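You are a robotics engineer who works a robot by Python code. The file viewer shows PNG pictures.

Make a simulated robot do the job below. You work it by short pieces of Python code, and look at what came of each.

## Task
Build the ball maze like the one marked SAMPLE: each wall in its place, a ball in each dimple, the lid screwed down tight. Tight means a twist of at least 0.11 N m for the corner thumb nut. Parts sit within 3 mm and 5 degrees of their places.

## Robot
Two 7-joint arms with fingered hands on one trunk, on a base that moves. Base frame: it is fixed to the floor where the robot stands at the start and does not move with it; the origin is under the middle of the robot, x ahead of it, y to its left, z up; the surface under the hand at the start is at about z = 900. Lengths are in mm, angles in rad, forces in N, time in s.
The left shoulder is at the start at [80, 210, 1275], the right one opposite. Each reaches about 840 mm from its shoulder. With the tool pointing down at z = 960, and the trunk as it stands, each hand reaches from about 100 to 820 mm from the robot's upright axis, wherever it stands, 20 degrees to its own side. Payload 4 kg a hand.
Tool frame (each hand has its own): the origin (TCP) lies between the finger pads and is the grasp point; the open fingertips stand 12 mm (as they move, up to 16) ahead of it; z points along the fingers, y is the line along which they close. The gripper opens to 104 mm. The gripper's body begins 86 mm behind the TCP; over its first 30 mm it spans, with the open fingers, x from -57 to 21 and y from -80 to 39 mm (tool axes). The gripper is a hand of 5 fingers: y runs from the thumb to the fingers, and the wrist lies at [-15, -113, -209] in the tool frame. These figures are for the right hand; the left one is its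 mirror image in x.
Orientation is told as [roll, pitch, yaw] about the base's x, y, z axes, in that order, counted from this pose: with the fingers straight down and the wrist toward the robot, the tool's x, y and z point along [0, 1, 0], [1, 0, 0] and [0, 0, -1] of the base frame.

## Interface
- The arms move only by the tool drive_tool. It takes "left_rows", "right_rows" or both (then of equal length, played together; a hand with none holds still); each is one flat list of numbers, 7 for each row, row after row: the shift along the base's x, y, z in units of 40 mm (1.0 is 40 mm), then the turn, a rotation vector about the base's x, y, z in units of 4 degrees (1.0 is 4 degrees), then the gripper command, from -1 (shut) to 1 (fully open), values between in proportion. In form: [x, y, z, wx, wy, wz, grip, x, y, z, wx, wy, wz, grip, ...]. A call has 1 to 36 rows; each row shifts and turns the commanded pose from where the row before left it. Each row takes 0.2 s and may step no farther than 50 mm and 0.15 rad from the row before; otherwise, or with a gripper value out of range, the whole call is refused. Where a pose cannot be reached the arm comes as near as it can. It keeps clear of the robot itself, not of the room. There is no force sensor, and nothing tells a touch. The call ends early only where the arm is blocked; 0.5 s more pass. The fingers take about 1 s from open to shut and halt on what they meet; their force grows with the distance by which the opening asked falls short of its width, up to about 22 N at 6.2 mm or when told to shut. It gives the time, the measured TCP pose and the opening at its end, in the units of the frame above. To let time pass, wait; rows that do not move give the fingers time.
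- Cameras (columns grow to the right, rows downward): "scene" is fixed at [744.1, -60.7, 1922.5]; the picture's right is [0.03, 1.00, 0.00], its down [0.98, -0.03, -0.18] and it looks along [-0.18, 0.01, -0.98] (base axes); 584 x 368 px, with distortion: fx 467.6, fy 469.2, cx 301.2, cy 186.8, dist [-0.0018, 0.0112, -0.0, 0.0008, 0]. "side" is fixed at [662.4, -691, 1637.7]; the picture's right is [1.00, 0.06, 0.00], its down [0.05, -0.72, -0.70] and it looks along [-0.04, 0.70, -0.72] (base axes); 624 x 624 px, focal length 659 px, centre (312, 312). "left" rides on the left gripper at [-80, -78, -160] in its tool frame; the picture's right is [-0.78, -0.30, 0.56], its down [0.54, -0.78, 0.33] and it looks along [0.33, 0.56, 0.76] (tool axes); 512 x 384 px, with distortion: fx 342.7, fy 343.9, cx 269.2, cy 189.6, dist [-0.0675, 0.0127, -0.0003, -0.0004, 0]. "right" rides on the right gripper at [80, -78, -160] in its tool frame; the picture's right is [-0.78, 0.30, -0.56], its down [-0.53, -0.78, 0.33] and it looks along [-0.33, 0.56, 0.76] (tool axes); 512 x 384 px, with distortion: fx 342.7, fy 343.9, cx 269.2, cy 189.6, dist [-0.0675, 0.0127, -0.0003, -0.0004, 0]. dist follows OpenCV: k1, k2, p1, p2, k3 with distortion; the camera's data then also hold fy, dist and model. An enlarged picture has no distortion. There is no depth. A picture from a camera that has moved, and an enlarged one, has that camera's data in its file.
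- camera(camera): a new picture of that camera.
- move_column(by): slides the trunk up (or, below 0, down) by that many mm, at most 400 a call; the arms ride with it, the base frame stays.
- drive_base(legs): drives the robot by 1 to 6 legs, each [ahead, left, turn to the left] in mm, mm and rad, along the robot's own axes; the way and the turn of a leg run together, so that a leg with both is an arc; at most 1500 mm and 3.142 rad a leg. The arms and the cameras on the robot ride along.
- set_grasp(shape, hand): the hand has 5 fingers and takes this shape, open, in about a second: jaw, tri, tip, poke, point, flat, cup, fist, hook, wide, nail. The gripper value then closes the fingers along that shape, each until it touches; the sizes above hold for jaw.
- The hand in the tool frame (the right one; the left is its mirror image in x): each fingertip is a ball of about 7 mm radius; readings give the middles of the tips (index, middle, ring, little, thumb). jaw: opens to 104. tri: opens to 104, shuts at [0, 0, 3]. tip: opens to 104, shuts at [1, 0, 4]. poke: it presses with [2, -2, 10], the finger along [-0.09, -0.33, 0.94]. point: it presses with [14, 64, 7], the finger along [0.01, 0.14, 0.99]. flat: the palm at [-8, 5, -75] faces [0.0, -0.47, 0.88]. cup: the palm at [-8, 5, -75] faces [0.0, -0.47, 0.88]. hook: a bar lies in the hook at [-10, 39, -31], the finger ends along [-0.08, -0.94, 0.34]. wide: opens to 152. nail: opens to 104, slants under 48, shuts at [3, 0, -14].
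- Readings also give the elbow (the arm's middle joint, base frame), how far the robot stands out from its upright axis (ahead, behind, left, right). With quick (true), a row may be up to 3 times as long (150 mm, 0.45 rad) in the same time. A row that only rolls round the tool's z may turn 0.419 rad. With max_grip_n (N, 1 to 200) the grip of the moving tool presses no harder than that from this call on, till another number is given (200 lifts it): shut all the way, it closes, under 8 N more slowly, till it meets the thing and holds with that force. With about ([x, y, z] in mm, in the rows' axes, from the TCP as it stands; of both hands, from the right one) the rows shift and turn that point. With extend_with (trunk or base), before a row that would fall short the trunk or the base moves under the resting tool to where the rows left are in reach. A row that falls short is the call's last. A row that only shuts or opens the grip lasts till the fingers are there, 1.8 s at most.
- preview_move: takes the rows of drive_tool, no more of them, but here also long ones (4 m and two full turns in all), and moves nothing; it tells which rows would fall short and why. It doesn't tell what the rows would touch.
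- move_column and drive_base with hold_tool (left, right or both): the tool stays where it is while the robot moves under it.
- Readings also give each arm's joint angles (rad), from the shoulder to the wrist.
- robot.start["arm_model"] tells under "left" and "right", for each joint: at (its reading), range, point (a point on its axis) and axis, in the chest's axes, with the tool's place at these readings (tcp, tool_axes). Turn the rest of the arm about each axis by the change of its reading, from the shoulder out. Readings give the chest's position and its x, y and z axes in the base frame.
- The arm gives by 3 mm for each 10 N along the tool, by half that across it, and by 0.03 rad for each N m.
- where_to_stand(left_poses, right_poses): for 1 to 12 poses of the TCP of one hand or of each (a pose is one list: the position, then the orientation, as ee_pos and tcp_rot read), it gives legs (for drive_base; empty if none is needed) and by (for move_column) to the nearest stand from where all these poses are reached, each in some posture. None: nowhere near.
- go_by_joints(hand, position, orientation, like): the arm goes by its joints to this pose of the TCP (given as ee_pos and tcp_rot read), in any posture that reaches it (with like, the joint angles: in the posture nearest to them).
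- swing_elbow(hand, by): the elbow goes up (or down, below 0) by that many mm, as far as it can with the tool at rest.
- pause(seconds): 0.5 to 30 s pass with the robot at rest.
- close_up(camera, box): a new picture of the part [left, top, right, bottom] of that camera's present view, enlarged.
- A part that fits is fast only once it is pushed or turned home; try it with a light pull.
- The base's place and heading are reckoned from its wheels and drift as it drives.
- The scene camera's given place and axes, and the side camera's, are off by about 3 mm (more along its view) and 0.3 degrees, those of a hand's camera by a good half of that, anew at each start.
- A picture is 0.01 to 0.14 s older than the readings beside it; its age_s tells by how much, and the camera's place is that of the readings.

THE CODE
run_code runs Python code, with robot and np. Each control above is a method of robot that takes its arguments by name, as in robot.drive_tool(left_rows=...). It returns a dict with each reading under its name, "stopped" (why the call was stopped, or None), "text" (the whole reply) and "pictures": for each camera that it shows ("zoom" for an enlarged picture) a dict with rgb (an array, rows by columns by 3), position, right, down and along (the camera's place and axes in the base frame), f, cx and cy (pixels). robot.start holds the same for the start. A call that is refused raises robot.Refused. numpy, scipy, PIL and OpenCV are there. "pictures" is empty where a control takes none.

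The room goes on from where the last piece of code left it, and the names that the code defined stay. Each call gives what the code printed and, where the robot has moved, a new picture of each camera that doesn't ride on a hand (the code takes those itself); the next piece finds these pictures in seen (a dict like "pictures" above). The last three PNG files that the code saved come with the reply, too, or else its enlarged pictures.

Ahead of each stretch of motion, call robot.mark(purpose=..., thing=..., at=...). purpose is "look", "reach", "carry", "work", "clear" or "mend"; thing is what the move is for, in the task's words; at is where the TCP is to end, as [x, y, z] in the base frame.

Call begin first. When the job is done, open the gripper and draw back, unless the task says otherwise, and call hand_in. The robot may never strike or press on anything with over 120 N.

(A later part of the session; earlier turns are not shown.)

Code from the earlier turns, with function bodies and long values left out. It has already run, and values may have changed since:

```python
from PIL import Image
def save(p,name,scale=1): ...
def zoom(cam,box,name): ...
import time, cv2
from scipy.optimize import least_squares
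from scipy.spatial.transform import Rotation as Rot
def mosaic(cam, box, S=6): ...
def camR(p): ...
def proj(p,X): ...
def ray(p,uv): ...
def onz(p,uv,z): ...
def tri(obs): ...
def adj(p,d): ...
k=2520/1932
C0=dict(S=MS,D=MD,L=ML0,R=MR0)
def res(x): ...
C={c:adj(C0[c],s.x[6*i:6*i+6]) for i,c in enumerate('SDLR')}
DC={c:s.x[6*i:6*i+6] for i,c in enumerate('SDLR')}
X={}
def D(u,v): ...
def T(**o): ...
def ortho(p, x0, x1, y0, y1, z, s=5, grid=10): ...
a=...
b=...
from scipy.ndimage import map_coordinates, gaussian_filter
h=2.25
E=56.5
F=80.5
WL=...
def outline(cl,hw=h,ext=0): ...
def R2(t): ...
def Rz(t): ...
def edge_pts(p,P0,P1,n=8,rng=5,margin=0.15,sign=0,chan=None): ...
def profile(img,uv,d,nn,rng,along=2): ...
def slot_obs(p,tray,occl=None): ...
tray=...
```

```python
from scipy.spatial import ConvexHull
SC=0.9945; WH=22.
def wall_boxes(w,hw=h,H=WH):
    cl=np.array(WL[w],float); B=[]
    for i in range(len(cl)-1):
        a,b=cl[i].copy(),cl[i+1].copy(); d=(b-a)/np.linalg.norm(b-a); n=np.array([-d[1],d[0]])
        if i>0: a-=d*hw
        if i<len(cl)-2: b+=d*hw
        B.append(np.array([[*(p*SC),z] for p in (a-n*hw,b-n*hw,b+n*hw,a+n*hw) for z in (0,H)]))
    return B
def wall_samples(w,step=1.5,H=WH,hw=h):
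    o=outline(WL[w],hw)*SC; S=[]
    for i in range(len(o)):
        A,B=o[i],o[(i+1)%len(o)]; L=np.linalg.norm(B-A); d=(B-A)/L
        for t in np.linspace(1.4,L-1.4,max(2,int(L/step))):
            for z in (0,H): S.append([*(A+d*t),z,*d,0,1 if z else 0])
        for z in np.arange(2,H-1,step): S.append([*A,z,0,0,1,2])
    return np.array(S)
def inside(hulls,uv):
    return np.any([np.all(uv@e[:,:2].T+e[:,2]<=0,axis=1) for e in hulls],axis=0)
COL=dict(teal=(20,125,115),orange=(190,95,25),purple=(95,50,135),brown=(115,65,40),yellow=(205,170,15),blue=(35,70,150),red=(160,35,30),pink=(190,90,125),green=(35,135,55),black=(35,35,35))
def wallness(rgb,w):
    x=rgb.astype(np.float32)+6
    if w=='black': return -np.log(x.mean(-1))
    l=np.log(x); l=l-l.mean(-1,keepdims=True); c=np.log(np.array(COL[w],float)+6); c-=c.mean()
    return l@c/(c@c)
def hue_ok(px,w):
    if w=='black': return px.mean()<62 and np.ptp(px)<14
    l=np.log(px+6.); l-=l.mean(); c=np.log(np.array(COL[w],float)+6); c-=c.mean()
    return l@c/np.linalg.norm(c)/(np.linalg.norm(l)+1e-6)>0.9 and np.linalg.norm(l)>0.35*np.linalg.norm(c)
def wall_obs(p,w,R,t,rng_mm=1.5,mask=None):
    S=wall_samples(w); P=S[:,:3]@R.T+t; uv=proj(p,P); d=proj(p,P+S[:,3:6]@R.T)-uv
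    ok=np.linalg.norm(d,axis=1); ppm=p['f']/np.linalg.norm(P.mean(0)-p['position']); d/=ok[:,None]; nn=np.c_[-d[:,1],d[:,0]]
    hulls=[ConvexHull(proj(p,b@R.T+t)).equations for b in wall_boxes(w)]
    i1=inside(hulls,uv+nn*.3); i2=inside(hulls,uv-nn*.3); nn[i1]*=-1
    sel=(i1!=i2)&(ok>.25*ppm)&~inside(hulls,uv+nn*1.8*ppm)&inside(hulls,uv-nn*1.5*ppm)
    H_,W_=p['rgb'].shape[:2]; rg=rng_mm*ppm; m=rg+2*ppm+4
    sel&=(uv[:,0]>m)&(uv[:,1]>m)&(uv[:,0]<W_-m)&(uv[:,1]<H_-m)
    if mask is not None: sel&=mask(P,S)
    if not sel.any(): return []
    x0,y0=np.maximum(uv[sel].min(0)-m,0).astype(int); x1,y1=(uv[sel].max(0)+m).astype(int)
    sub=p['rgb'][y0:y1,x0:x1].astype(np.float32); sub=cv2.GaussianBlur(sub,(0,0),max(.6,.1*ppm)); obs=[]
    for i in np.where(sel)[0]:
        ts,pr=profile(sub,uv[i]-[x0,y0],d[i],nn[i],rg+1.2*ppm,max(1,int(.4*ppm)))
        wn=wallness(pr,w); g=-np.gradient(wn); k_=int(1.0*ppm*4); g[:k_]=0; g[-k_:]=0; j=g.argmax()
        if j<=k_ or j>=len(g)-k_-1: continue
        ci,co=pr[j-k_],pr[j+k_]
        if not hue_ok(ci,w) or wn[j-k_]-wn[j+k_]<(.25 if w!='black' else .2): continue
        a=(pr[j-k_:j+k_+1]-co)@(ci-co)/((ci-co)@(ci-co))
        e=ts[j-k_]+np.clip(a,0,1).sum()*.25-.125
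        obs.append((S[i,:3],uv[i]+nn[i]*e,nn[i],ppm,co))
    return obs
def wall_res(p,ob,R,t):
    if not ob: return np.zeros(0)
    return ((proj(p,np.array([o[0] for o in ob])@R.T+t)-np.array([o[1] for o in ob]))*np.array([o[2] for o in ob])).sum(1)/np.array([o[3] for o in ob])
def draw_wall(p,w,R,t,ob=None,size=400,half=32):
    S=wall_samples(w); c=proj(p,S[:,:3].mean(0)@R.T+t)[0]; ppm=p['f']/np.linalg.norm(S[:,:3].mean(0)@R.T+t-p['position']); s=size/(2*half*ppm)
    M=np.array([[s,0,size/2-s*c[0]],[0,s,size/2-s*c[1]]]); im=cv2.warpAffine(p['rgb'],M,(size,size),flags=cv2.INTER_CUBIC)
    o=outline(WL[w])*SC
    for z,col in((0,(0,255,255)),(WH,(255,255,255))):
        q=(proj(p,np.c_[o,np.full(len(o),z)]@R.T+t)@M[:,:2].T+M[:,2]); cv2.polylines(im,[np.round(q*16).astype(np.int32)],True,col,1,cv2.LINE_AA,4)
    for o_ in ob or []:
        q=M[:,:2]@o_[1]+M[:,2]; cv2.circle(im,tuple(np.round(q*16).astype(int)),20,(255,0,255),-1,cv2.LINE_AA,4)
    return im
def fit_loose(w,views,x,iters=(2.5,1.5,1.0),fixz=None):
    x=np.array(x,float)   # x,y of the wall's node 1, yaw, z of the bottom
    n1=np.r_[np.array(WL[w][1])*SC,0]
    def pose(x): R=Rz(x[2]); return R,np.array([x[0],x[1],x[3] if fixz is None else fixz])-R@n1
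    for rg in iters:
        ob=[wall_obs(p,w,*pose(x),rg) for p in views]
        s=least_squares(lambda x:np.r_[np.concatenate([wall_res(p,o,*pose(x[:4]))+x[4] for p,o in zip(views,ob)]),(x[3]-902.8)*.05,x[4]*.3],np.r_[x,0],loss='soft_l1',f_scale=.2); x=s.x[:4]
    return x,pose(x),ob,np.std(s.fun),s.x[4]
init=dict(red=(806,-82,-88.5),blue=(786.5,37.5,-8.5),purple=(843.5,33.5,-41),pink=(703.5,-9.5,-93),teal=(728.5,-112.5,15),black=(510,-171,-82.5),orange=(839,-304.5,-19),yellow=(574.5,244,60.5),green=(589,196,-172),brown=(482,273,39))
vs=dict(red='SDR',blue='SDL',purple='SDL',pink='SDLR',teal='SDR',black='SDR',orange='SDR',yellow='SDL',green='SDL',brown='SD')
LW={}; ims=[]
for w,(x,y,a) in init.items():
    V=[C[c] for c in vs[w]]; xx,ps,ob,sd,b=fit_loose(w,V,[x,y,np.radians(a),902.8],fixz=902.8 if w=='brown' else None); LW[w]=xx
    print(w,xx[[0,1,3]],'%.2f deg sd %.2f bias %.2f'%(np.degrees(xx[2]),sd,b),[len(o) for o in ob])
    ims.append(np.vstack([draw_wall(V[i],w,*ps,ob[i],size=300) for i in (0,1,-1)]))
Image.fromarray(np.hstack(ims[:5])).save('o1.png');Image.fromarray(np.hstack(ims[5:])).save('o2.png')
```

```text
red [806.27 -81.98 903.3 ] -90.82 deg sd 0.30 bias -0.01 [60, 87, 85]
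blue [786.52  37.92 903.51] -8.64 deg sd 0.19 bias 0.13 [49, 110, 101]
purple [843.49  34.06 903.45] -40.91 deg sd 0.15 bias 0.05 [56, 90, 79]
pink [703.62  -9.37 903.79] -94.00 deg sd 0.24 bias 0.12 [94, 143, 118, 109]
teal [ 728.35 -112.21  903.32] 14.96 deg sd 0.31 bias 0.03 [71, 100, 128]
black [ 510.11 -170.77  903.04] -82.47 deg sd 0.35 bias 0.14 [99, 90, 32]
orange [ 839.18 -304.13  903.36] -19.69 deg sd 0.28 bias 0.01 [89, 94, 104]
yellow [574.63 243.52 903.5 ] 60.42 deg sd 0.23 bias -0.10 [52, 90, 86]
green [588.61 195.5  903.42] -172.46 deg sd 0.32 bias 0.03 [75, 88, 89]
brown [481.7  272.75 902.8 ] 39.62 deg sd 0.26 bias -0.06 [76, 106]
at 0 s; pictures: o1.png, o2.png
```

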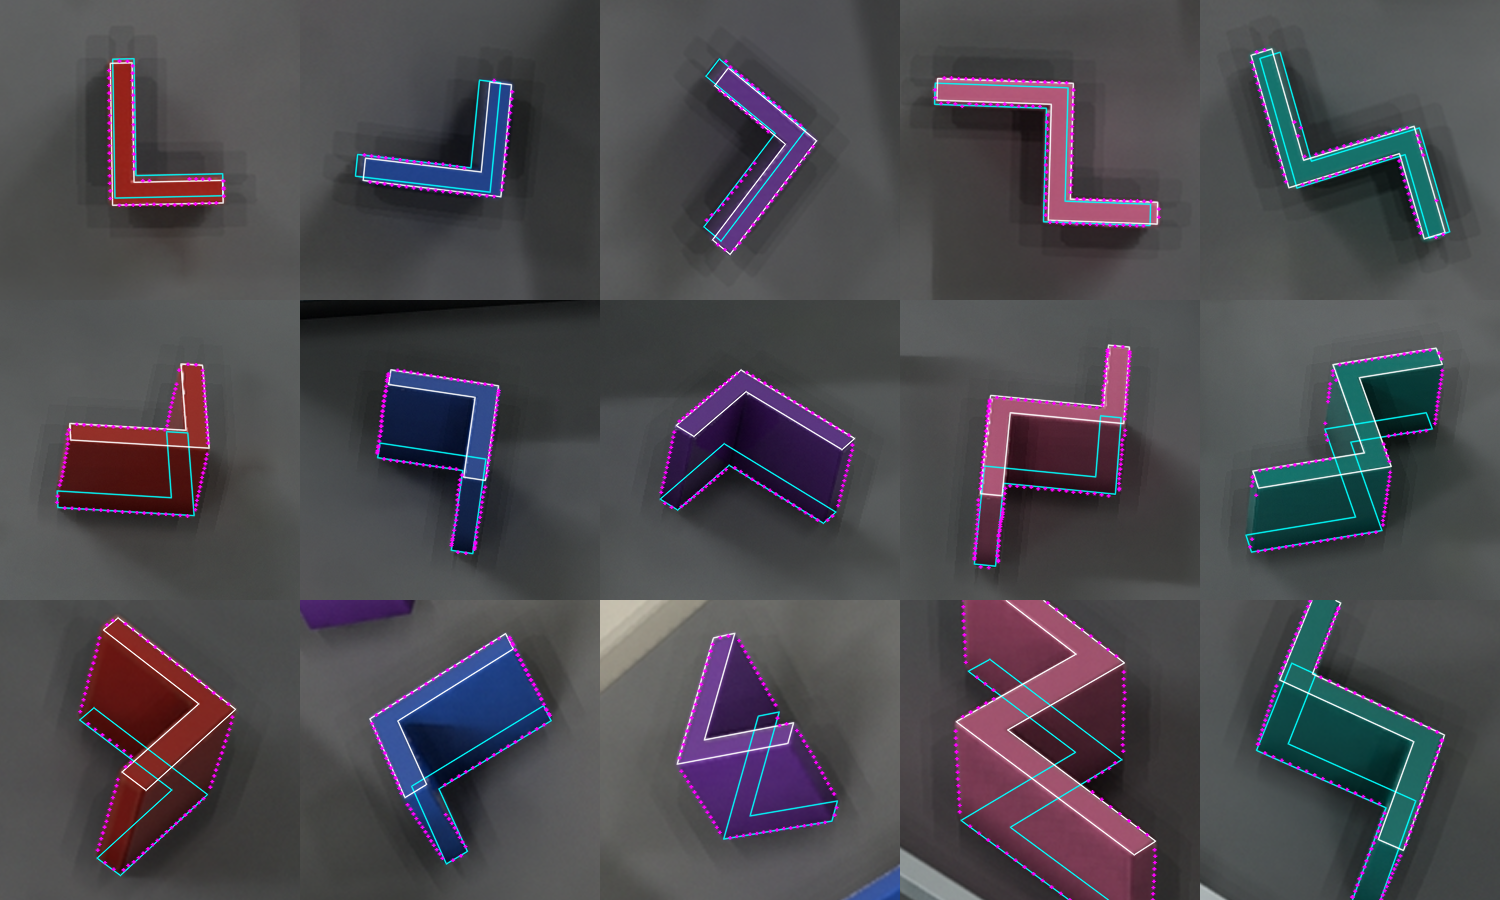

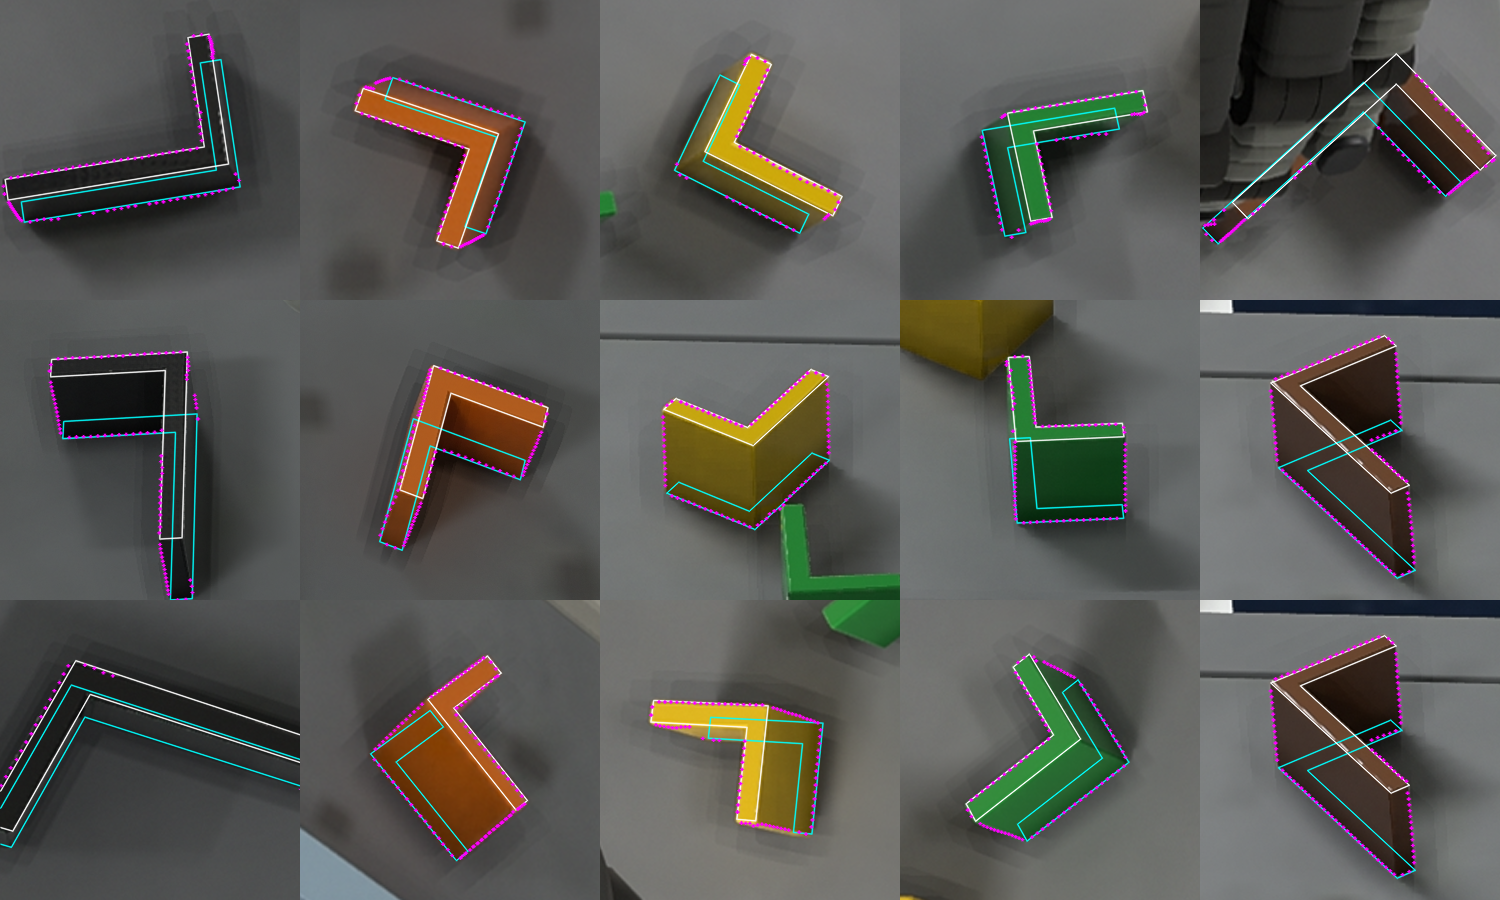

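```python
AM=robot.start['arm_model']
R0=np.array([[0,1,0],[1,0,0],[0,0,-1.]]).T
def rpy2R(r): return Rot.from_euler('xyz',r).as_matrix()@R0
def R2rpy(R): return Rot.from_matrix(R@R0.T).as_euler('xyz')
def rod(a,t):
    K=np.array([[0,-a[2],a[1]],[a[2],0,-a[0]],[-a[1],a[0],0]]); return np.eye(3)+np.sin(t)*K+(1-np.cos(t))*K@K
ARM={s:dict(at=np.array(m['at']),rng=np.array(m['range']),pt=np.array(m['point']),ax=np.array(m['axis'])/np.linalg.norm(m['axis'],axis=1)[:,None],tcp=np.array(m['tcp']),R=np.array(m['tool_axes']).T) for s,m in AM.items()}
def fk(s,q):
    m=ARM[s]; R=np.eye(3); t=np.zeros(3); P=[];A=[]
    for i in range(7):
        P.append(R@m['pt'][i]+t); A.append(R@m['ax'][i])
        Ri=rod(m['ax'][i],q[i]-m['at'][i]); t=t+R@(m['pt'][i]-Ri@m['pt'][i]); R=R@Ri
    return R@m['tcp']+t,R@m['R'],np.array(P),np.array(A)
def ik(s,p,R,q0,n=60,marg=.06):
    m=ARM[s]; q=np.array(q0,float); lo,hi=m['rng'][:,0]+marg,m['rng'][:,1]-marg
    q=np.clip(q,lo,hi)
    for it in range(n):
        t,Rq,P,A=fk(s,q); e=np.r_[(p-t)/300,Rot.from_matrix(R@Rq.T).as_rotvec()]
        if np.abs(e).max()<1e-3: return q,True
        J=np.vstack([np.cross(A,t-P).T/300,A.T]); w=np.ones(7)
        for _ in range(3):
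            Jw=J*w; dq=w*(Jw.T@np.linalg.solve(Jw@Jw.T+1e-3*np.eye(6),e))
            bad=((q<=lo+1e-9)&(dq<0))|((q>=hi-1e-9)&(dq>0))
            if not bad.any(): break
            w[bad]=0
        dq*=min(1,.4/max(np.abs(dq).max(),1e-9)); q=np.clip(q+dq,lo,hi)
    return q,False
def yaw_range(s,p,chest):
    p=np.array(p,float)-chest; out=[]
    y0=np.arctan2(p[1]-(210 if s=='left' else -210),p[0]-76); y0=np.radians(round(np.degrees(y0)/10)*10)
    q0,ok=ik(s,p,rpy2R([0,0,y0]),ARM[s]['at'],150)
    if not ok: return None
    for sg in(-1,1):
        q=q0; y=y0
        for i in range(20):
            q2,ok=ik(s,p,rpy2R([0,0,y+sg*np.radians(10)]),q)
            if not ok: break
            q=q2; y+=sg*np.radians(10)
        out.append(int(round(np.degrees(y))))
    return out
pts=dict(trayC=(710,-293),trayFR=(776,-380),trayNL=(645,-207),purple=(850,25),red=(795,-82),black=(512,-190),orange=(835,-315),green=(587,208),brown=(495,257),ball=(510,131),lid=(603,-45))
for ch in [(0,0,1274),(120,0,1274),(120,-100,1274),(120,-100,1400),(120,-100,1180)]:
    print(ch)
    for s_ in('right','left'): print('  ',s_,{n:yaw_range(s_,(*p,935),np.array(ch)) for n,p in pts.items()})
```

```text
(0, 0, 1274)
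   right {'trayC': [-70, 40], 'trayFR': None, 'trayNL': [-90, 80], 'purple': None, 'red': None, 'black': [-180, 190], 'orange': None, 'green': [-10, 70], 'brown': [-20, 100], 'ball': [-70, 130], 'lid': [-90, 110]}
   left {'trayC': None, 'trayFR': None, 'trayNL': None, 'purple': None, 'red': None, 'black': [-110, 40], 'orange': None, 'green': [-110, 130], 'brown': [-190, 190], 'ball': [-190, 170], 'lid': [-100, 60]}
(120, 0, 1274)
   right {'trayC': [-130, 100], 'trayFR': [-90, 50], 'trayNL': [-180, 180], 'purple': [0, 20], 'red': [-60, 70], 'black': [-200, 200], 'orange': [-60, 30], 'green': [-50, 120], 'brown': [-40, 140], 'ball': [-120, 220], 'lid': [-160, 210]}
   left {'trayC': None, 'trayFR': None, 'trayNL': [-100, 30], 'purple': [-30, 20], 'red': [-50, 20], 'black': [-160, 80], 'orange': None, 'green': [-200, 190], 'brown': [-90, 210], 'ball': [-210, 190], 'lid': [-170, 120]}
(120, -100, 1274)
   right {'trayC': [-120, 110], 'trayFR': [-90, 60], 'trayNL': [-160, 190], 'purple': None, 'red': [-40, 60], 'black': [-180, 220], 'orange': [-60, 40], 'green': [0, 90], 'brown': [0, 110], 'ball': [-50, 150], 'lid': [-120, 170]}
   left {'trayC': [-70, 10], 'trayFR': None, 'trayNL': [-120, 70], 'purple': [-40, 40], 'red': [-70, 50], 'black': [-230, 140], 'orange': None, 'green': [-180, 200], 'brown': [-170, 230], 'ball': [-200, 200], 'lid': [-210, 160]}
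(120, -100, 1400)
   right {'trayC': [-100, 90], 'trayFR': [-70, 40], 'trayNL': [-120, 130], 'purple': None, 'red': [-10, 30], 'black': [-100, 220], 'orange': [-30, 10], 'green': [30, 60], 'brown': [30, 80], 'ball': [-30, 130], 'lid': [-80, 130]}
   left {'trayC': None, 'trayFR': None, 'trayNL': [-100, 50], 'purple': None, 'red': [-40, 20], 'black': [-180, 110], 'orange': None, 'green': [-140, 190], 'brown': [-90, 220], 'ball': [-80, 200], 'lid': [-160, 140]}
(120, -100, 1180)
   right {'trayC': [-130, 120], 'trayFR': [-100, 70], 'trayNL': [-160, 180], 'purple': None, 'red': [-40, 70], 'black': [-90, 220], 'orange': [-70, 50], 'green': [-10, 100], 'brown': [0, 110], 'ball': [-60, 160], 'lid': [-120, 170]}
   left {'trayC': [-80, 20], 'trayFR': None, 'trayNL': [-130, 80], 'purple': [-50, 50], 'red': [-70, 50], 'black': [-230, 140], 'orange': None, 'green': [-180, 200], 'brown': [-100, 230], 'ball': [-110, 200], 'lid': [-210, 160]}
at 0 s; pictures: none, as the robot has not moved
```

```python
print('table front',onz(C['S'],(260,143),903),onz(C['S'],(1300,82),903),onz(C['S'],(2030,41),903))
print('table back',onz(C['S'],(50,1408),903),onz(C['S'],(2190,1270),903))
sS=robot.start['pictures']['scene']; sD=robot.start['pictures']['side']
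print('estop',tri([(sS,(356,55)),(sD,(39,433))]))
print('base front',tri([(sS,(337,137)),(sD,(163,490))]),tri([(sS,(283,139)),(sD,(147,573))]))
zoom('side',[0,400,224,624],'o1'); zoom('scene',[230,0,400,170],'o2')
def yr(s,p,ch):
    return yaw_range(s,(*p,935),np.array(ch))
pts=dict(purpleS=(737,-352),blackS=(745,-280),greenS=(676,-343),studFR=(776,-380),purple=(850,25),blue=(785,25),orange=(835,-315),green=(587,208),yellow=(581,255),brown=(495,257),nutB=(825,-195),nutD=(508,191))
for ch in [(140,0,1274),(140,0,1220),(140,-40,1220),(140,30,1220),(160,0,1220)]:
    print(ch,{n:yr('right',p,ch) for n,p in pts.items()})
```

```text
table front [ 466.24 -337.93  903.  ] [456.16  51.51 903.  ] [449.75 326.81 903.  ]
table back [ 913.18 -403.27  903.  ] [893.54 338.1  903.  ]
estop (array([-58.99, 172.  , 278.84]), [1.5328482936247605, 1.5328482936246826])
base front (array([239.68,  93.97, 180.99]), [7.376330917584638, 7.376330917584815]) (array([ 248.63, -114.31,  193.2 ]), [11.342188728250983, 11.342188728250894])
o1 (624, 624, 3) {'position': array([ 662.4, -691. , 1637.7]), 'right': array([1.  , 0.06, 0.  ]), 'down': array([ 0.05, -0.72, -0.7 ]), 'along': array([-0.04,  0.7 , -0.72]), 'f': 1835.1, 'cx': 869.1, 'cy': -245.1, 'age_s': 0.092}
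o2 (372, 584, 3) {'position': array([ 744.1,  -60.7, 1922.5]), 'right': array([0.03, 1.  , 0.  ]), 'down': array([ 0.98, -0.03, -0.18]), 'along': array([-0.18,  0.01, -0.98]), 'f': 1027.3, 'cx': 261.7, 'cy': 408.9, 'age_s': 0.089}
(140, 0, 1274) {'purpleS': [-120, 80], 'blackS': [-120, 90], 'greenS': [-170, 130], 'studFR': [-100, 50], 'purple': [-20, 40], 'blue': [-50, 80], 'orange': [-70, 40], 'green': [-50, 130], 'yellow': [-30, 120], 'brown': [-50, 150], 'nutB': [-70, 60], 'nutD': [-90, 180]}
(140, 0, 1220) {'purpleS': [-130, 80], 'blackS': [-130, 100], 'greenS': [-170, 130], 'studFR': [-110, 60], 'purple': [-20, 50], 'blue': [-50, 80], 'orange': [-80, 50], 'green': [-60, 140], 'yellow': [-40, 130], 'brown': [-50, 160], 'nutB': [-80, 70], 'nutD': [-90, 190]}
(140, -40, 1220) {'purpleS': [-130, 90], 'blackS': [-120, 100], 'greenS': [-180, 150], 'studFR': [-110, 70], 'purple': [-10, 40], 'blue': [-40, 80], 'orange': [-80, 50], 'green': [-40, 130], 'yellow': [-20, 110], 'brown': [-30, 140], 'nutB': [-70, 70], 'nutD': [-70, 160]}
(140, 30, 1220) {'purpleS': [-130, 80], 'blackS': [-130, 90], 'greenS': [-170, 120], 'studFR': [-110, 50], 'purple': [-30, 50], 'blue': [-60, 90], 'orange': [-80, 40], 'green': [-70, 150], 'yellow': [-50, 140], 'brown': [-70, 170], 'nutB': [-80, 60], 'nutD': [-110, 210]}
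(160, 0, 1220) {'purpleS': [-140, 100], 'blackS': [-140, 110], 'greenS': [-190, 160], 'studFR': [-120, 70], 'purple': [-30, 60], 'blue': [-60, 90], 'orange': [-90, 50], 'green': [-60, 150], 'yellow': [-40, 130], 'brown': [-60, 170], 'nutB': [-90, 80], 'nutD': [-100, 200]}
at 0 s; pictures: o1.png, o2.png
```

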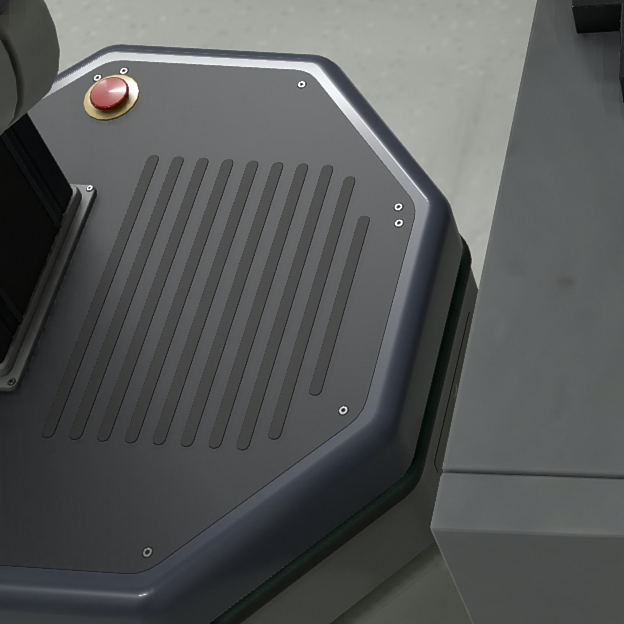

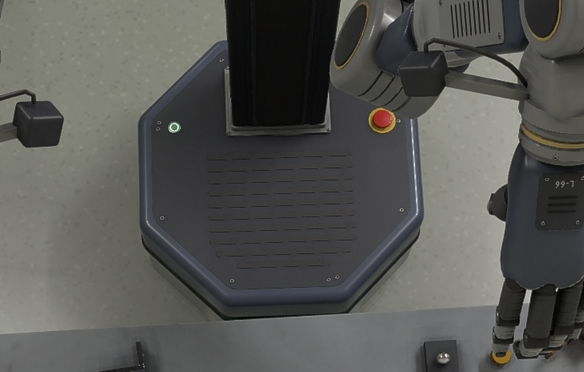

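```python
robot.mark(purpose='reach',thing='first wall',at=[493,142,1135])
r=robot.set_grasp(shape='tip',hand='left'); print(r['text'])
zoom('side',[160,0,320,160],'o1'); zoom('scene',[380,70,490,180],'o2'); save(robot.camera(camera='left')['pictures']['left'],'o3.png',2)
```

```text
time: 0.9
left_ee_pos: [492.7, 142.3, 1134.1]
left_tcp_rot: [0.002, 0.001, -0.001]
left_grip_width: 103.3
left_shape: tip
left_fingertips: [[0.1, 58.5, 2.9], [9.8, -4.1, -41.7], [24.6, -7.6, -50.4], [36.4, -9.7, -55.5], [0.3, -58.8, 1.8]]
left_joint angles: [-0.59, 0.913, 0.503, 1.929, -0.524, -2.011, -0.281]
left_elbow: [261.6, 79.1, 1080.2]
right_ee_pos: [519.0, -279.6, 1132.1]
right_tcp_rot: [0.0, 0.002, -0.001]
right_grip_width: 103.5
right_shape: jaw
right_fingertips: [[5.4, 57.6, 2.5], [-10.8, 59.0, 4.3], [-27.9, 59.5, -0.7], [-43.5, 57.1, -19.4], [-0.3, -58.7, 2.0]]
right_joint angles: [0.534, 0.913, -0.351, 1.803, 0.445, -1.972, 0.106]
right_elbow: [272.9, -331.9, 1080.4]
trunk travel left (down, up): [-650.0, 190.0]
robot x, y, heading: [1.4, 0.2, 0.0]
stands out: [596.0, 270.0, 299.0, 393.0]
chest position: [3.3, -0.9, 1274.1]
chest axes: [[1.0, 0.0, -0.0027], [0.0, 1.0, 0.0008], [0.0027, -0.0008, 1.0]]
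o1 (624, 624, 3) {'position': array([ 662.4, -691. , 1637.7]), 'right': array([1.  , 0.06, 0.  ]), 'down': array([ 0.05, -0.72, -0.7 ]), 'along': array([-0.04,  0.7 , -0.72]), 'f': 2569.2, 'cx': 592.8, 'cy': 1216.8, 'age_s': 0.063}
o2 (372, 584, 3) {'position': array([ 744.1,  -60.7, 1922.5]), 'right': array([0.03, 1.  , 0.  ]), 'down': array([ 0.98, -0.03, -0.18]), 'along': array([-0.18,  0.01, -0.98]), 'f': 1588.3, 'cx': -162.1, 'cy': 395.1, 'age_s': 0.06}
at 1 s; pictures: scene, side, o1.png, o2.png, o3.png
```

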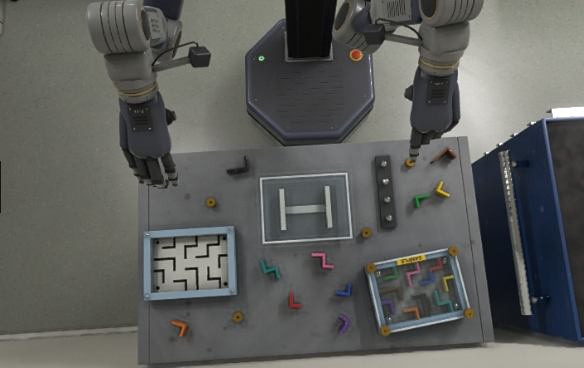

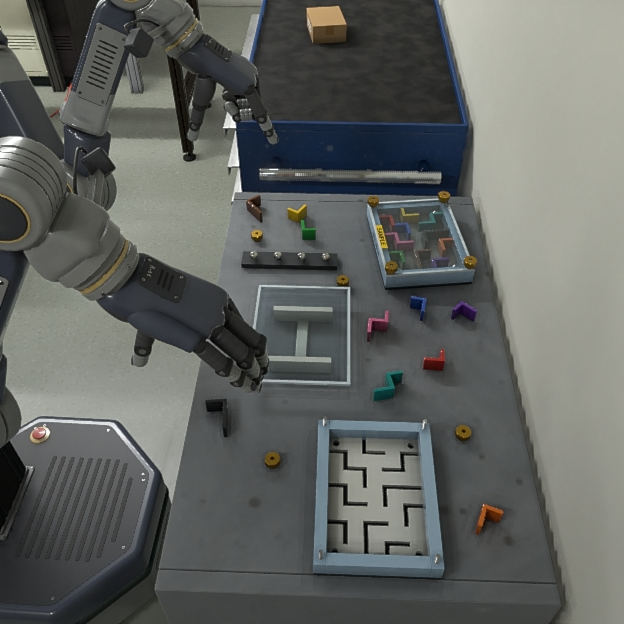

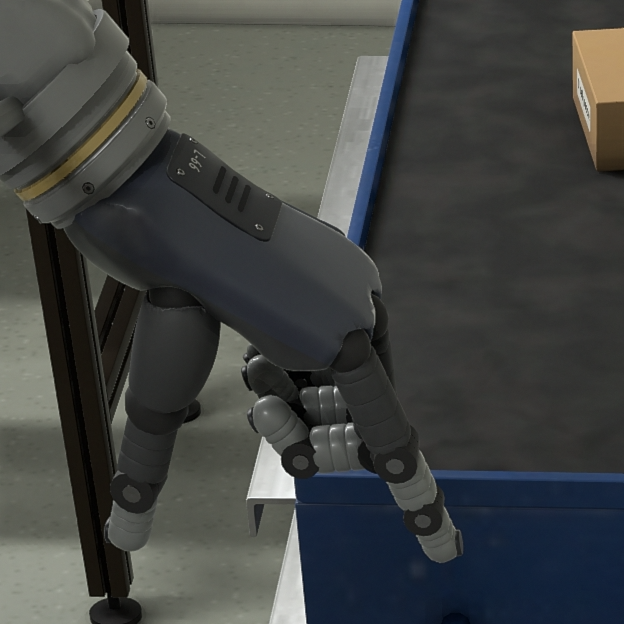

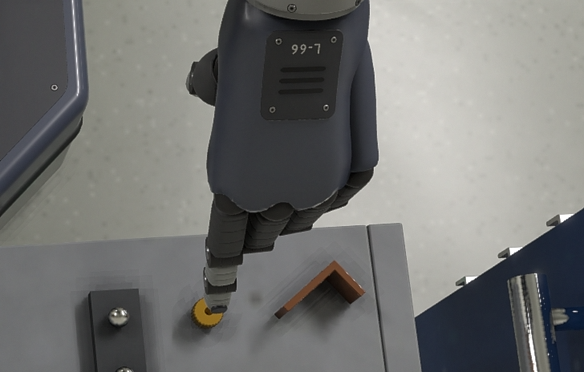

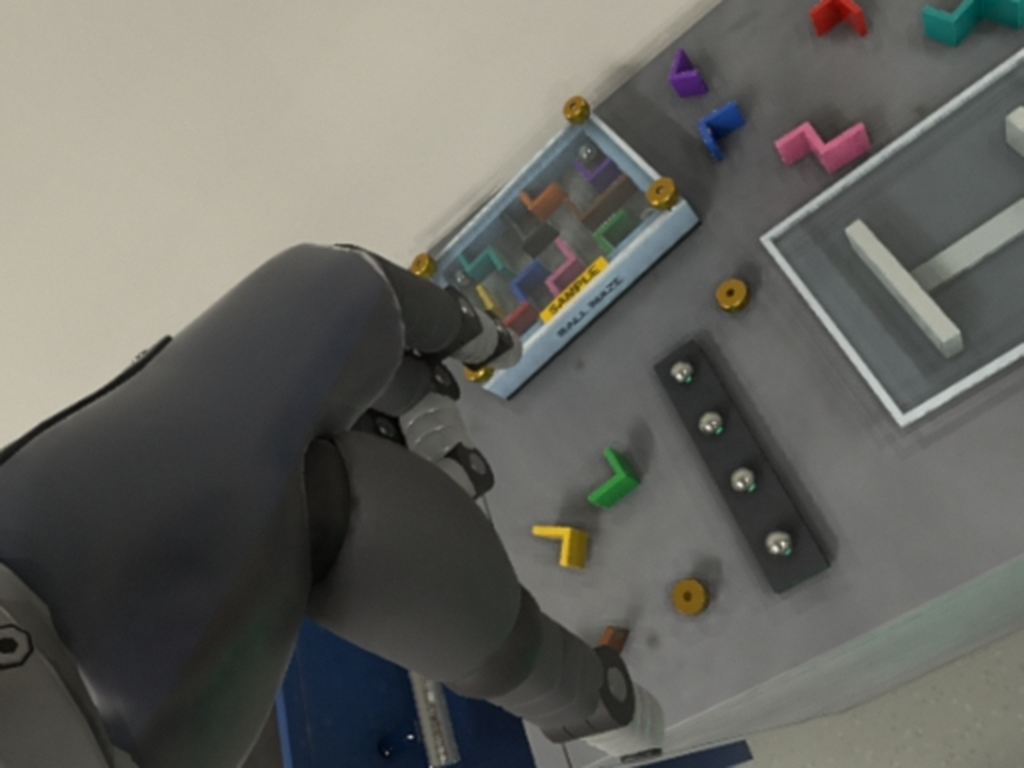

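```python
def tw(a,b): return R2(tray[2])@(np.array([a,b])*SC)+tray[:2]
ptsL=dict(greenP=(600,197),greenS=tw(-46,-36),brownP=(492,264),brownS=tw(-12,-50),yellowP=(568,247),yellowS=tw(-12,70),blueP=(785,25),purpleP=(835,26),purpleS=tw(12,-70),redP=(794,-82),pinkP=(716,-10),tealP=(722,-138),ballFR=tw(48,-72),ballNR=tw(-48,-72),ballFL=tw(48,72),studFL=(771,-204),studNL=(645,-207))
ptsR=dict(blackP=(513,-195),blackS=tw(30,12),orangeP=(835,-316),orangeS=tw(36,-24),redP=(806,-72),redS=tw(-46,60),pinkP=(703,-22),pinkS=tw(-24,-12),tealP=(731,-124),studFR=(776,-380),studNR=(650,-381),studFL=(771,-204),nutB=(825,-195),nutC=(660,84))
for ch in [(150,-140,1274),(150,-200,1274)]:
    print(ch)
    print(' L',{n:yaw_range('left',(*p,935),np.array(ch)) for n,p in ptsL.items()})
    print(' R',{n:yaw_range('right',(*p,935),np.array(ch)) for n,p in ptsR.items()})
V=[mosaic('scene',[410,135,480,180]),C['D']]; V[0]=adj(V[0],DC['S'])
xx,ps,ob,sd,b=fit_loose('brown',V,LW['brown'],fixz=903.4); print(xx,np.degrees(xx[2]),sd); LW['brown']=xx
```

```text
(150, -140, 1274)
 L {'greenP': [-180, 210], 'greenS': [-110, 40], 'brownP': [-120, 240], 'brownS': [-90, 20], 'yellowP': [-170, 220], 'yellowS': [-120, 70], 'blueP': [-90, 90], 'purpleP': [-60, 70], 'purpleS': [-70, 10], 'redP': [-80, 70], 'pinkP': [-130, 130], 'tealP': [-120, 90], 'ballFR': [-50, -10], 'ballNR': [-100, 20], 'ballFL': [-90, 50], 'studFL': [-90, 50], 'studNL': [-150, 100]}
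 R {'blackP': [-170, 230], 'blackS': [-110, 110], 'orangeP': [-70, 60], 'orangeS': [-120, 110], 'redP': [-30, 70], 'redS': [-160, 190], 'pinkP': [-60, 110], 'pinkS': [-160, 180], 'tealP': [-80, 110], 'studFR': [-110, 90], 'studNR': [-190, 190], 'studFL': [-80, 100], 'nutB': [-60, 70], 'nutC': [-30, 100]}
(150, -200, 1274)
 L {'greenP': [-170, 210], 'greenS': [-120, 60], 'brownP': [-160, 240], 'brownS': [-100, 50], 'yellowP': [-160, 220], 'yellowS': [-130, 90], 'blueP': [-80, 100], 'purpleP': [-60, 80], 'purpleS': [-90, 30], 'redP': [-90, 80], 'pinkP': [-130, 140], 'tealP': [-120, 110], 'ballFR': [-70, 20], 'ballNR': [-120, 50], 'ballFL': [-100, 70], 'studFL': [-90, 60], 'studNL': [-180, 140]}
 R {'blackP': [-160, 240], 'blackS': [-100, 110], 'orangeP': [-60, 60], 'orangeS': [-110, 110], 'redP': [-10, 50], 'redS': [-140, 180], 'pinkP': [-30, 100], 'pinkS': [-150, 170], 'tealP': [-60, 100], 'studFR': [-100, 90], 'studNR': [-180, 190], 'studFL': [-70, 90], 'nutB': [-40, 70], 'nutC': [0, 80]}
[481.78 272.34   0.69 902.8 ] 39.56095278569657 0.16970369031808313
at 1 s; pictures: 097_zoom.png
```

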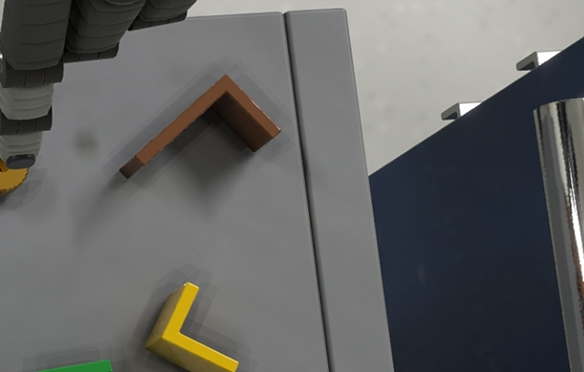

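```python
cc=np.array([495,-120,1410.]); sc=1/0.9945
def resc(P): P=np.array(P,float); n=len(P); return cc[:n]+(P-cc[:n])*sc
for c in 'SDLR':
    DC[c]=DC[c].copy(); DC[c][:3]=resc(C[c]['position'])-np.array(C0[c]['position']); C[c]=adj(C0[c],DC[c]); print(c,DC[c][:3])
X={n:resc(v) for n,v in X.items()}
tray=np.r_[resc(tray[:2]),tray[2],resc([0,0,tray[3]])[2]]; SC=1.; WH=22.; ZT=900.6
for w in LW:
    x=LW[w].copy(); x[:2]=resc(x[:2]); x[3]=ZT
    V=[C[c] for c in vs[w]] if w!='brown' else [adj(mosaic('scene',[410,135,480,180]),DC['S']),C['D']]
    LW[w],ps,ob,sd,b=fit_loose(w,V,x,iters=(1.5,1.),fixz=ZT); print(w,LW[w][:2],round(np.degrees(LW[w][2]),2),round(sd,2))
print(tray)
robot.mark(purpose='reach',thing='walls and tray',at=[669,-455,1132])
r=robot.set_grasp(shape='tip',hand='right')
r=robot.drive_base(legs=[[150,-175,0]]); print(r['text'])
```

```text
S [0.06 1.28 3.52]
D [-0.13 -2.48  2.97]
L [-1.27  0.72 -0.78]
R [ 2.54 -0.66 -1.24]
red [807.98 -81.77] -90.75 0.28
blue [788.15  38.82] -8.63 0.23
purple [845.42  34.94] -40.86 0.15
pink [704.89  -8.65] -93.98 0.26
teal [ 729.64 -112.17] 14.94 0.3
black [ 510.23 -171.13] -82.48 0.33
orange [ 841.08 -305.15] -19.72 0.28
yellow [575.1  245.63] 60.5 0.23
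green [589.15 197.28] -172.42 0.32
brown [481.69 274.56] 39.55 0.17
[ 711.82 -293.67    0.03  912.22]
time: 4.1
left_ee_pos: [642.3, -30.9, 1132.7]
left_tcp_rot: [0.002, 0.001, -0.003]
left_grip_width: 103.9
left_shape: tip
left_fingertips: [[0.3, 58.3, 2.5], [8.9, -3.4, -47.1], [25.0, -7.1, -54.9], [37.2, -7.7, -62.3], [0.4, -60.3, 1.4]]
left_joint angles: [-0.592, 0.915, 0.503, 1.929, -0.524, -2.012, -0.281]
left_elbow: [411.6, -99.8, 1078.7]
right_ee_pos: [668.9, -452.8, 1131.8]
right_tcp_rot: [0.0, 0.002, -0.003]
right_grip_width: 104.1
right_shape: tip
right_fingertips: [[0.4, 58.3, 1.5], [-8.5, -3.1, -47.4], [-24.7, -7.3, -55.4], [-36.7, -7.3, -60.9], [0.2, -60.5, 1.8]]
right_joint angles: [0.534, 0.913, -0.351, 1.803, 0.445, -1.972, 0.106]
right_elbow: [418.7, -504.6, 1075.8]
trunk travel left (down, up): [-650.0, 190.0]
robot x, y, heading: [148.5, -170.8, -0.001]
stands out: [588.0, 270.0, 298.0, 393.0]
chest position: [153.1, -173.7, 1273.7]
chest axes: [[1.0, -0.001, -0.003], [0.001, 1.0, 0.0011], [0.003, -0.0011, 1.0]]
at 4 s; pictures: scene, side, 098_zoom.png
```

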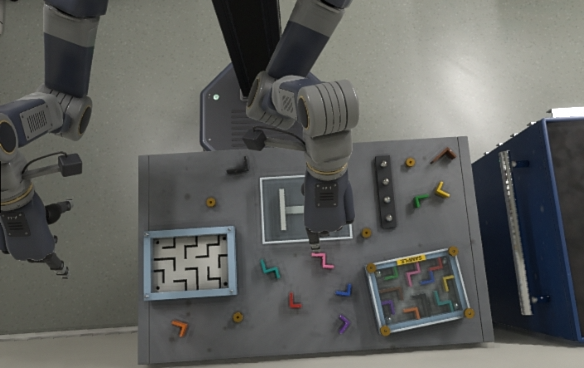

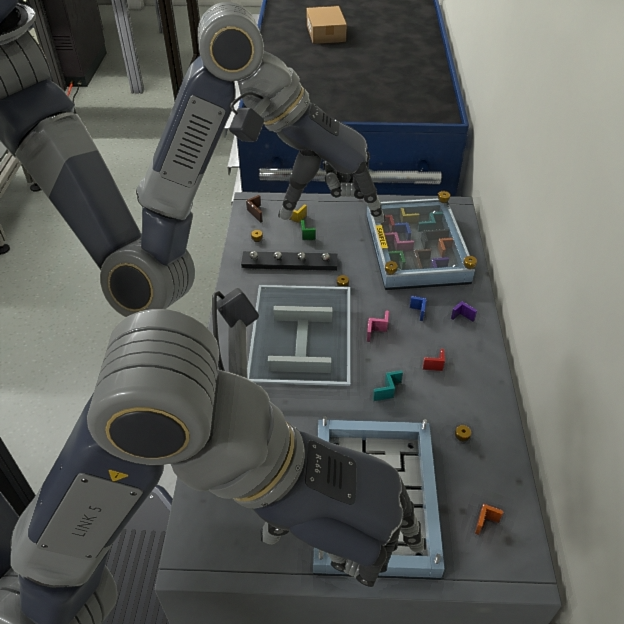

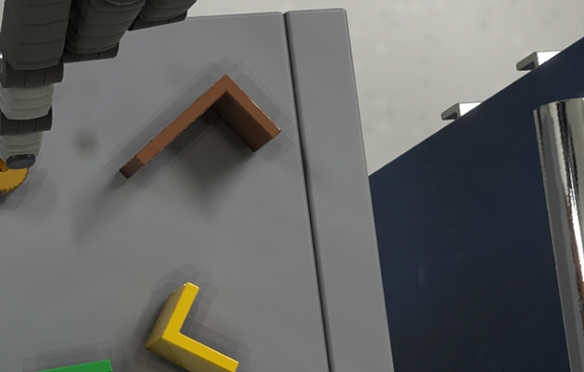

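```python
ST=r
rL=robot.camera(camera='left'); rR=robot.camera(camera='right')
save(rL['pictures']['left'],'L.png',2); save(rR['pictures']['right'],'R.png',2)
print(rL.keys())
```

```text
dict_keys(['stopped', 'text', 'taken', 'pictures'])
at 4 s; pictures: L.png, R.png
```

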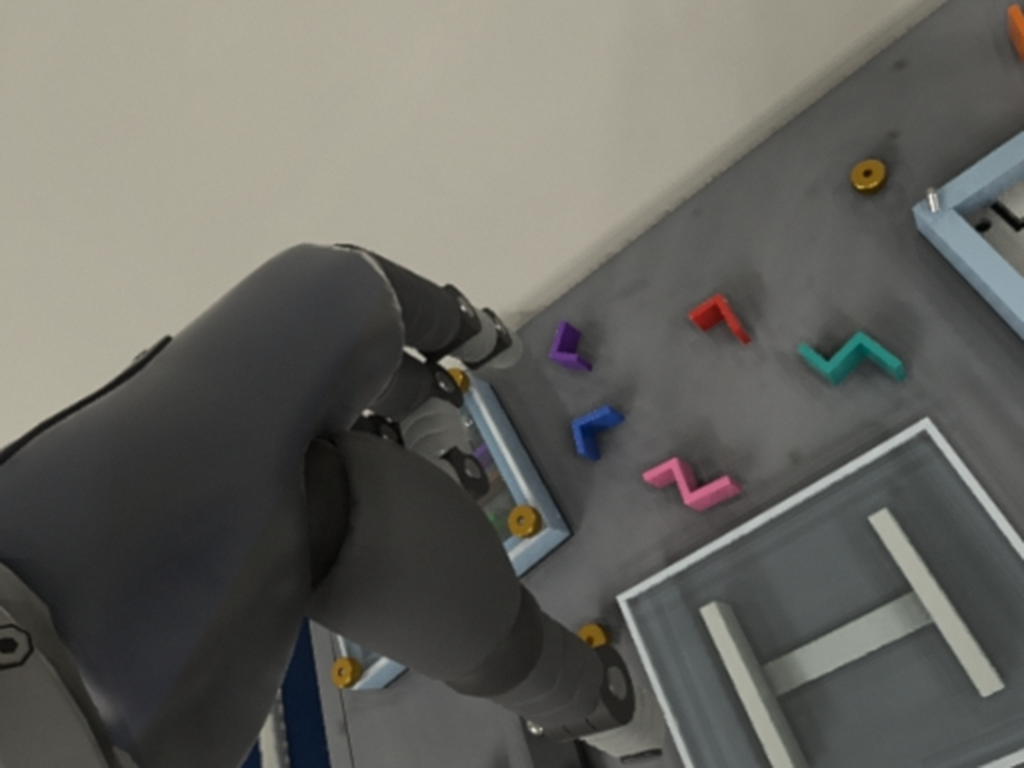

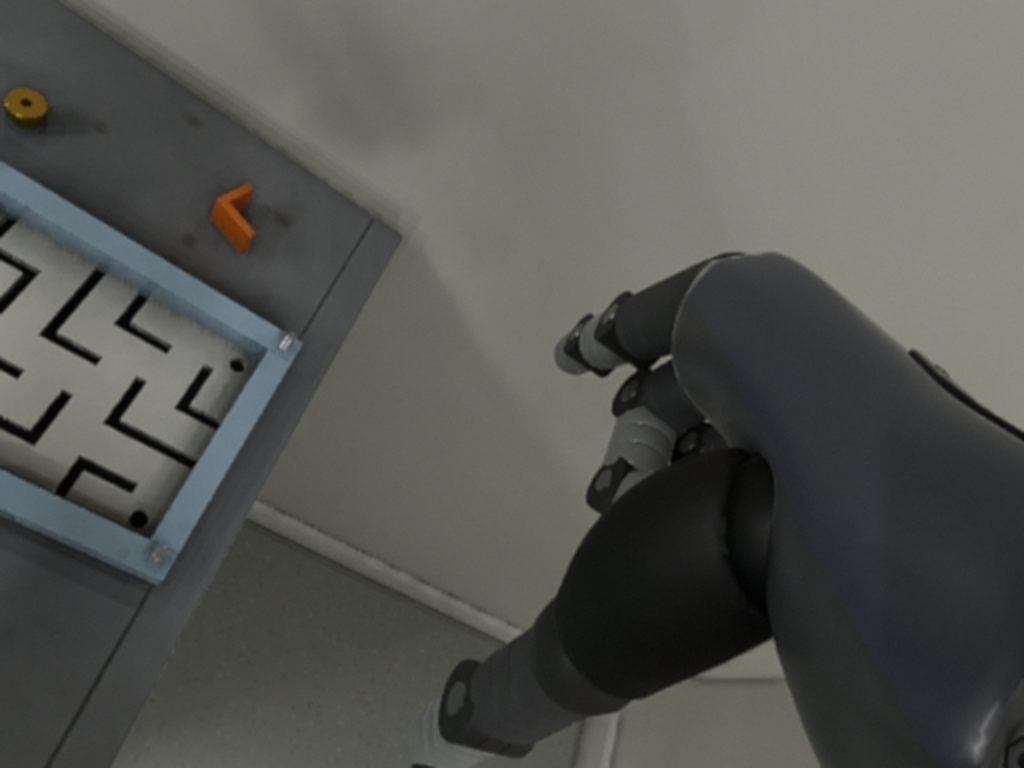

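```python
def T3(tr): return Rz(tr[2]),np.array([tr[0],tr[1],tr[3]])
def grad_obs(p,P,Dir,rng_mm=1.5,minc=14,check=None):
    # strongest colour step across each sample; returns (index,uv,normal,ppm,colour-,colour+)
    P=np.array(P,float); uv=proj(p,P); d=proj(p,P+Dir)-uv; L=np.linalg.norm(d,axis=1); d/=L[:,None]; nn=np.c_[-d[:,1],d[:,0]]
    dep=(P-p['position'])@camR(p)[2]; ppms=p['f']/dep; H_,W_=p['rgb'].shape[:2]; out=[]
    if '_b' not in p: p['_b']=cv2.GaussianBlur(p['rgb'].astype(np.float32),(0,0),.8)
    for i in range(len(P)):
        ppm=ppms[i]; rg=rng_mm*ppm; m=rg+1.5*ppm+6
        if dep[i]<20 or L[i]<.2*ppm or not(m<uv[i,0]<W_-m and m<uv[i,1]<H_-m): continue
        k_=max(int(.6*ppm*4),8); ts,pr=profile(p['_b'],uv[i],d[i],nn[i],rg+k_/4,max(1,int(.5*ppm)))
        if pr.max(1).min()<1: continue
        g=np.linalg.norm(np.gradient(pr,axis=0),axis=1)
        if check is not None:
            okk=np.zeros(len(g),bool); okk[k_:-k_]=check(i,pr[:-2*k_],pr[2*k_:],nn[i]); g=g*okk
        g[:k_]=0; g[-k_:]=0; j=g.argmax()
        if j<=k_ or j>=len(g)-k_-1 or g[j-1]==0 or g[j+1]==0: continue
        ci,co=pr[j-k_],pr[j+k_]
        if np.linalg.norm(ci-co)<minc: continue
        a=(pr[j-k_:j+k_+1]-co)@(ci-co)/((ci-co)@(ci-co)); e=ts[j-k_]+np.clip(a,0,1).sum()*.25-.125
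        out.append((i,uv[i]+nn[i]*e,nn[i],ppm,ci,co))
    return out
RIM=np.array([71.4,95.4,57.4,81.4,17.1])
def rect_samples(a,b,z,step=4,m=3):
    S=[]; c=np.array([[a,-b],[a,b],[-a,b],[-a,-b]])
    for i in range(4):
        A,B=c[i],c[(i+1)%4]; L=np.linalg.norm(B-A); d=(B-A)/L
        for t in np.arange(m,L-m,step): S.append([*(A+d*t),z,*d,0,d[1],-d[0],0])
    return np.array(S)
def blueish(c): return (c[...,2]>c[...,0]*1.15)&(c[...,1]>c[...,0]*1.06)&(c[...,2]>70)&(c[...,2]<c[...,0]*1.75)
def rim_obs(p,tr,rng=1.5,rim=None,occ=None):
    rim=RIM if rim is None else rim
    R,t=T3(tr); ob=[]
    for kind,(a,b,sg) in enumerate([(rim[0],rim[1],1),(rim[2],rim[3],-1)]):
        S=rect_samples(a,b,rim[4]); P=S[:,:3]@R.T+t; out=sg*S[:,6:9]@R.T
        vis=((p['position']-P)*out).sum(1)<0    # edges whose side face is hidden
        if kind==0: vis&=~((np.abs(S[:,0])>50)&(np.abs(S[:,1])>74))
        if occ: vis&=~occ(p,P)
        S,P,out=S[vis],P[vis],out[vis]
        if not len(S): continue
        o2=proj(p,P+out)-proj(p,P)
        def chk(i,cm,cp,n):
            ci,co=(cm,cp) if o2[i]@n>0 else (cp,cm); return blueish(ci)&~blueish(co)
        for i,uv,n,ppm,_,_ in grad_obs(p,P,S[:,3:6]@R.T,rng,check=chk): ob.append((S[i,:3],uv,n,ppm,kind,S[i,6:9]))
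    return ob
def slot_obs2(p,tr,rng=1.5,skip=(),occ=None):
    R,t=T3(tr); S=[]
    for w,cl in WL.items():
        if w in skip: continue
        o=outline(cl,2.78,0.5)
        for i in range(len(o)):
            A,B=o[i],o[(i+1)%len(o)]; L=np.linalg.norm(B-A); d=(B-A)/L
            for s_ in np.arange(1.5,L-1.4,2.):
                q=A+d*s_
                if w in('red','blue') and np.linalg.norm(q-[-33,36])<4.5: continue
                S.append([*q,0,*d,0,d[1],-d[0],0])
    if not S: return []
    S=np.array(S); P=S[:,:3]@R.T+t; out=S[:,6:9]@R.T; v=(p['position']-P)@R; q2=S[:,:2]+v[:,:2]/v[:,2:]*17.1
    vis=((v*S[:,6:9]).sum(1)>0)&(np.maximum(np.abs(S[:,:2]),np.abs(q2))<[55,79]).all(1)
    if occ: vis&=~occ(p,P)
    S,P,out=S[vis],P[vis],out[vis]
    if not len(S): return []
    o2=proj(p,P+out)-proj(p,P)
    def chk(i,cm,cp,n):
        ci,co=(cm,cp) if o2[i]@n>0 else (cp,cm); return (co.mean(1)>1.35*ci.mean(1))&(co.mean(1)>55)&(np.ptp(co,axis=1)<.2*co.mean(1))&(np.ptp(ci,axis=1)<16)
    return [(S[i,:3],uv,n,ppm,2,S[i,6:9]) for i,uv,n,ppm,_,_ in grad_obs(p,P,S[:,3:6]@R.T,rng,check=chk)]
for it in range(2):
    OB={c:rim_obs(C[c],tray)+slot_obs2(C[c],tray) for c in 'SDR'}
    def rs(x):
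        R,t=T3(x[:4]); r=[]
        for c,ob in OB.items():
            P=np.array([o[0] for o in ob]); kd=np.array([o[4] for o in ob]); ot=np.array([o[5] for o in ob])
            for kk in(0,1): P[kd==kk]+=ot[kd==kk]*[x[4+2*kk],x[5+2*kk],0]+[0,0,x[8]]
            P[kd==2]+=ot[kd==2]*x[9]
            r+=list(((proj(C[c],P@R.T+t)-np.array([o[1] for o in ob]))*np.array([o[2] for o in ob])).sum(1)/np.array([o[3] for o in ob]))
        return np.array(r)
    s=least_squares(rs,np.r_[tray,np.zeros(6)],loss='soft_l1',f_scale=.15); tray=s.x[:4]; RIM=RIM+s.x[4:9]
    print(tray,np.degrees(tray[2]),RIM,s.x[9],np.std(s.fun),[len(o) for o in OB.values()])
```

```text
[ 711.83 -293.64    0.03  912.16] 1.5025381361888086 [71.46 95.56 57.59 81.46 17.74] -0.004279954396938909 0.11384372649959361 [370, 424, 378]
[ 711.83 -293.64    0.03  912.16] 1.5018571895131445 [71.46 95.56 57.59 81.46 17.73] -0.004432000694384816 0.11403637673912098 [370, 424, 377]
at 4 s; pictures: none, as the robot has not moved
```

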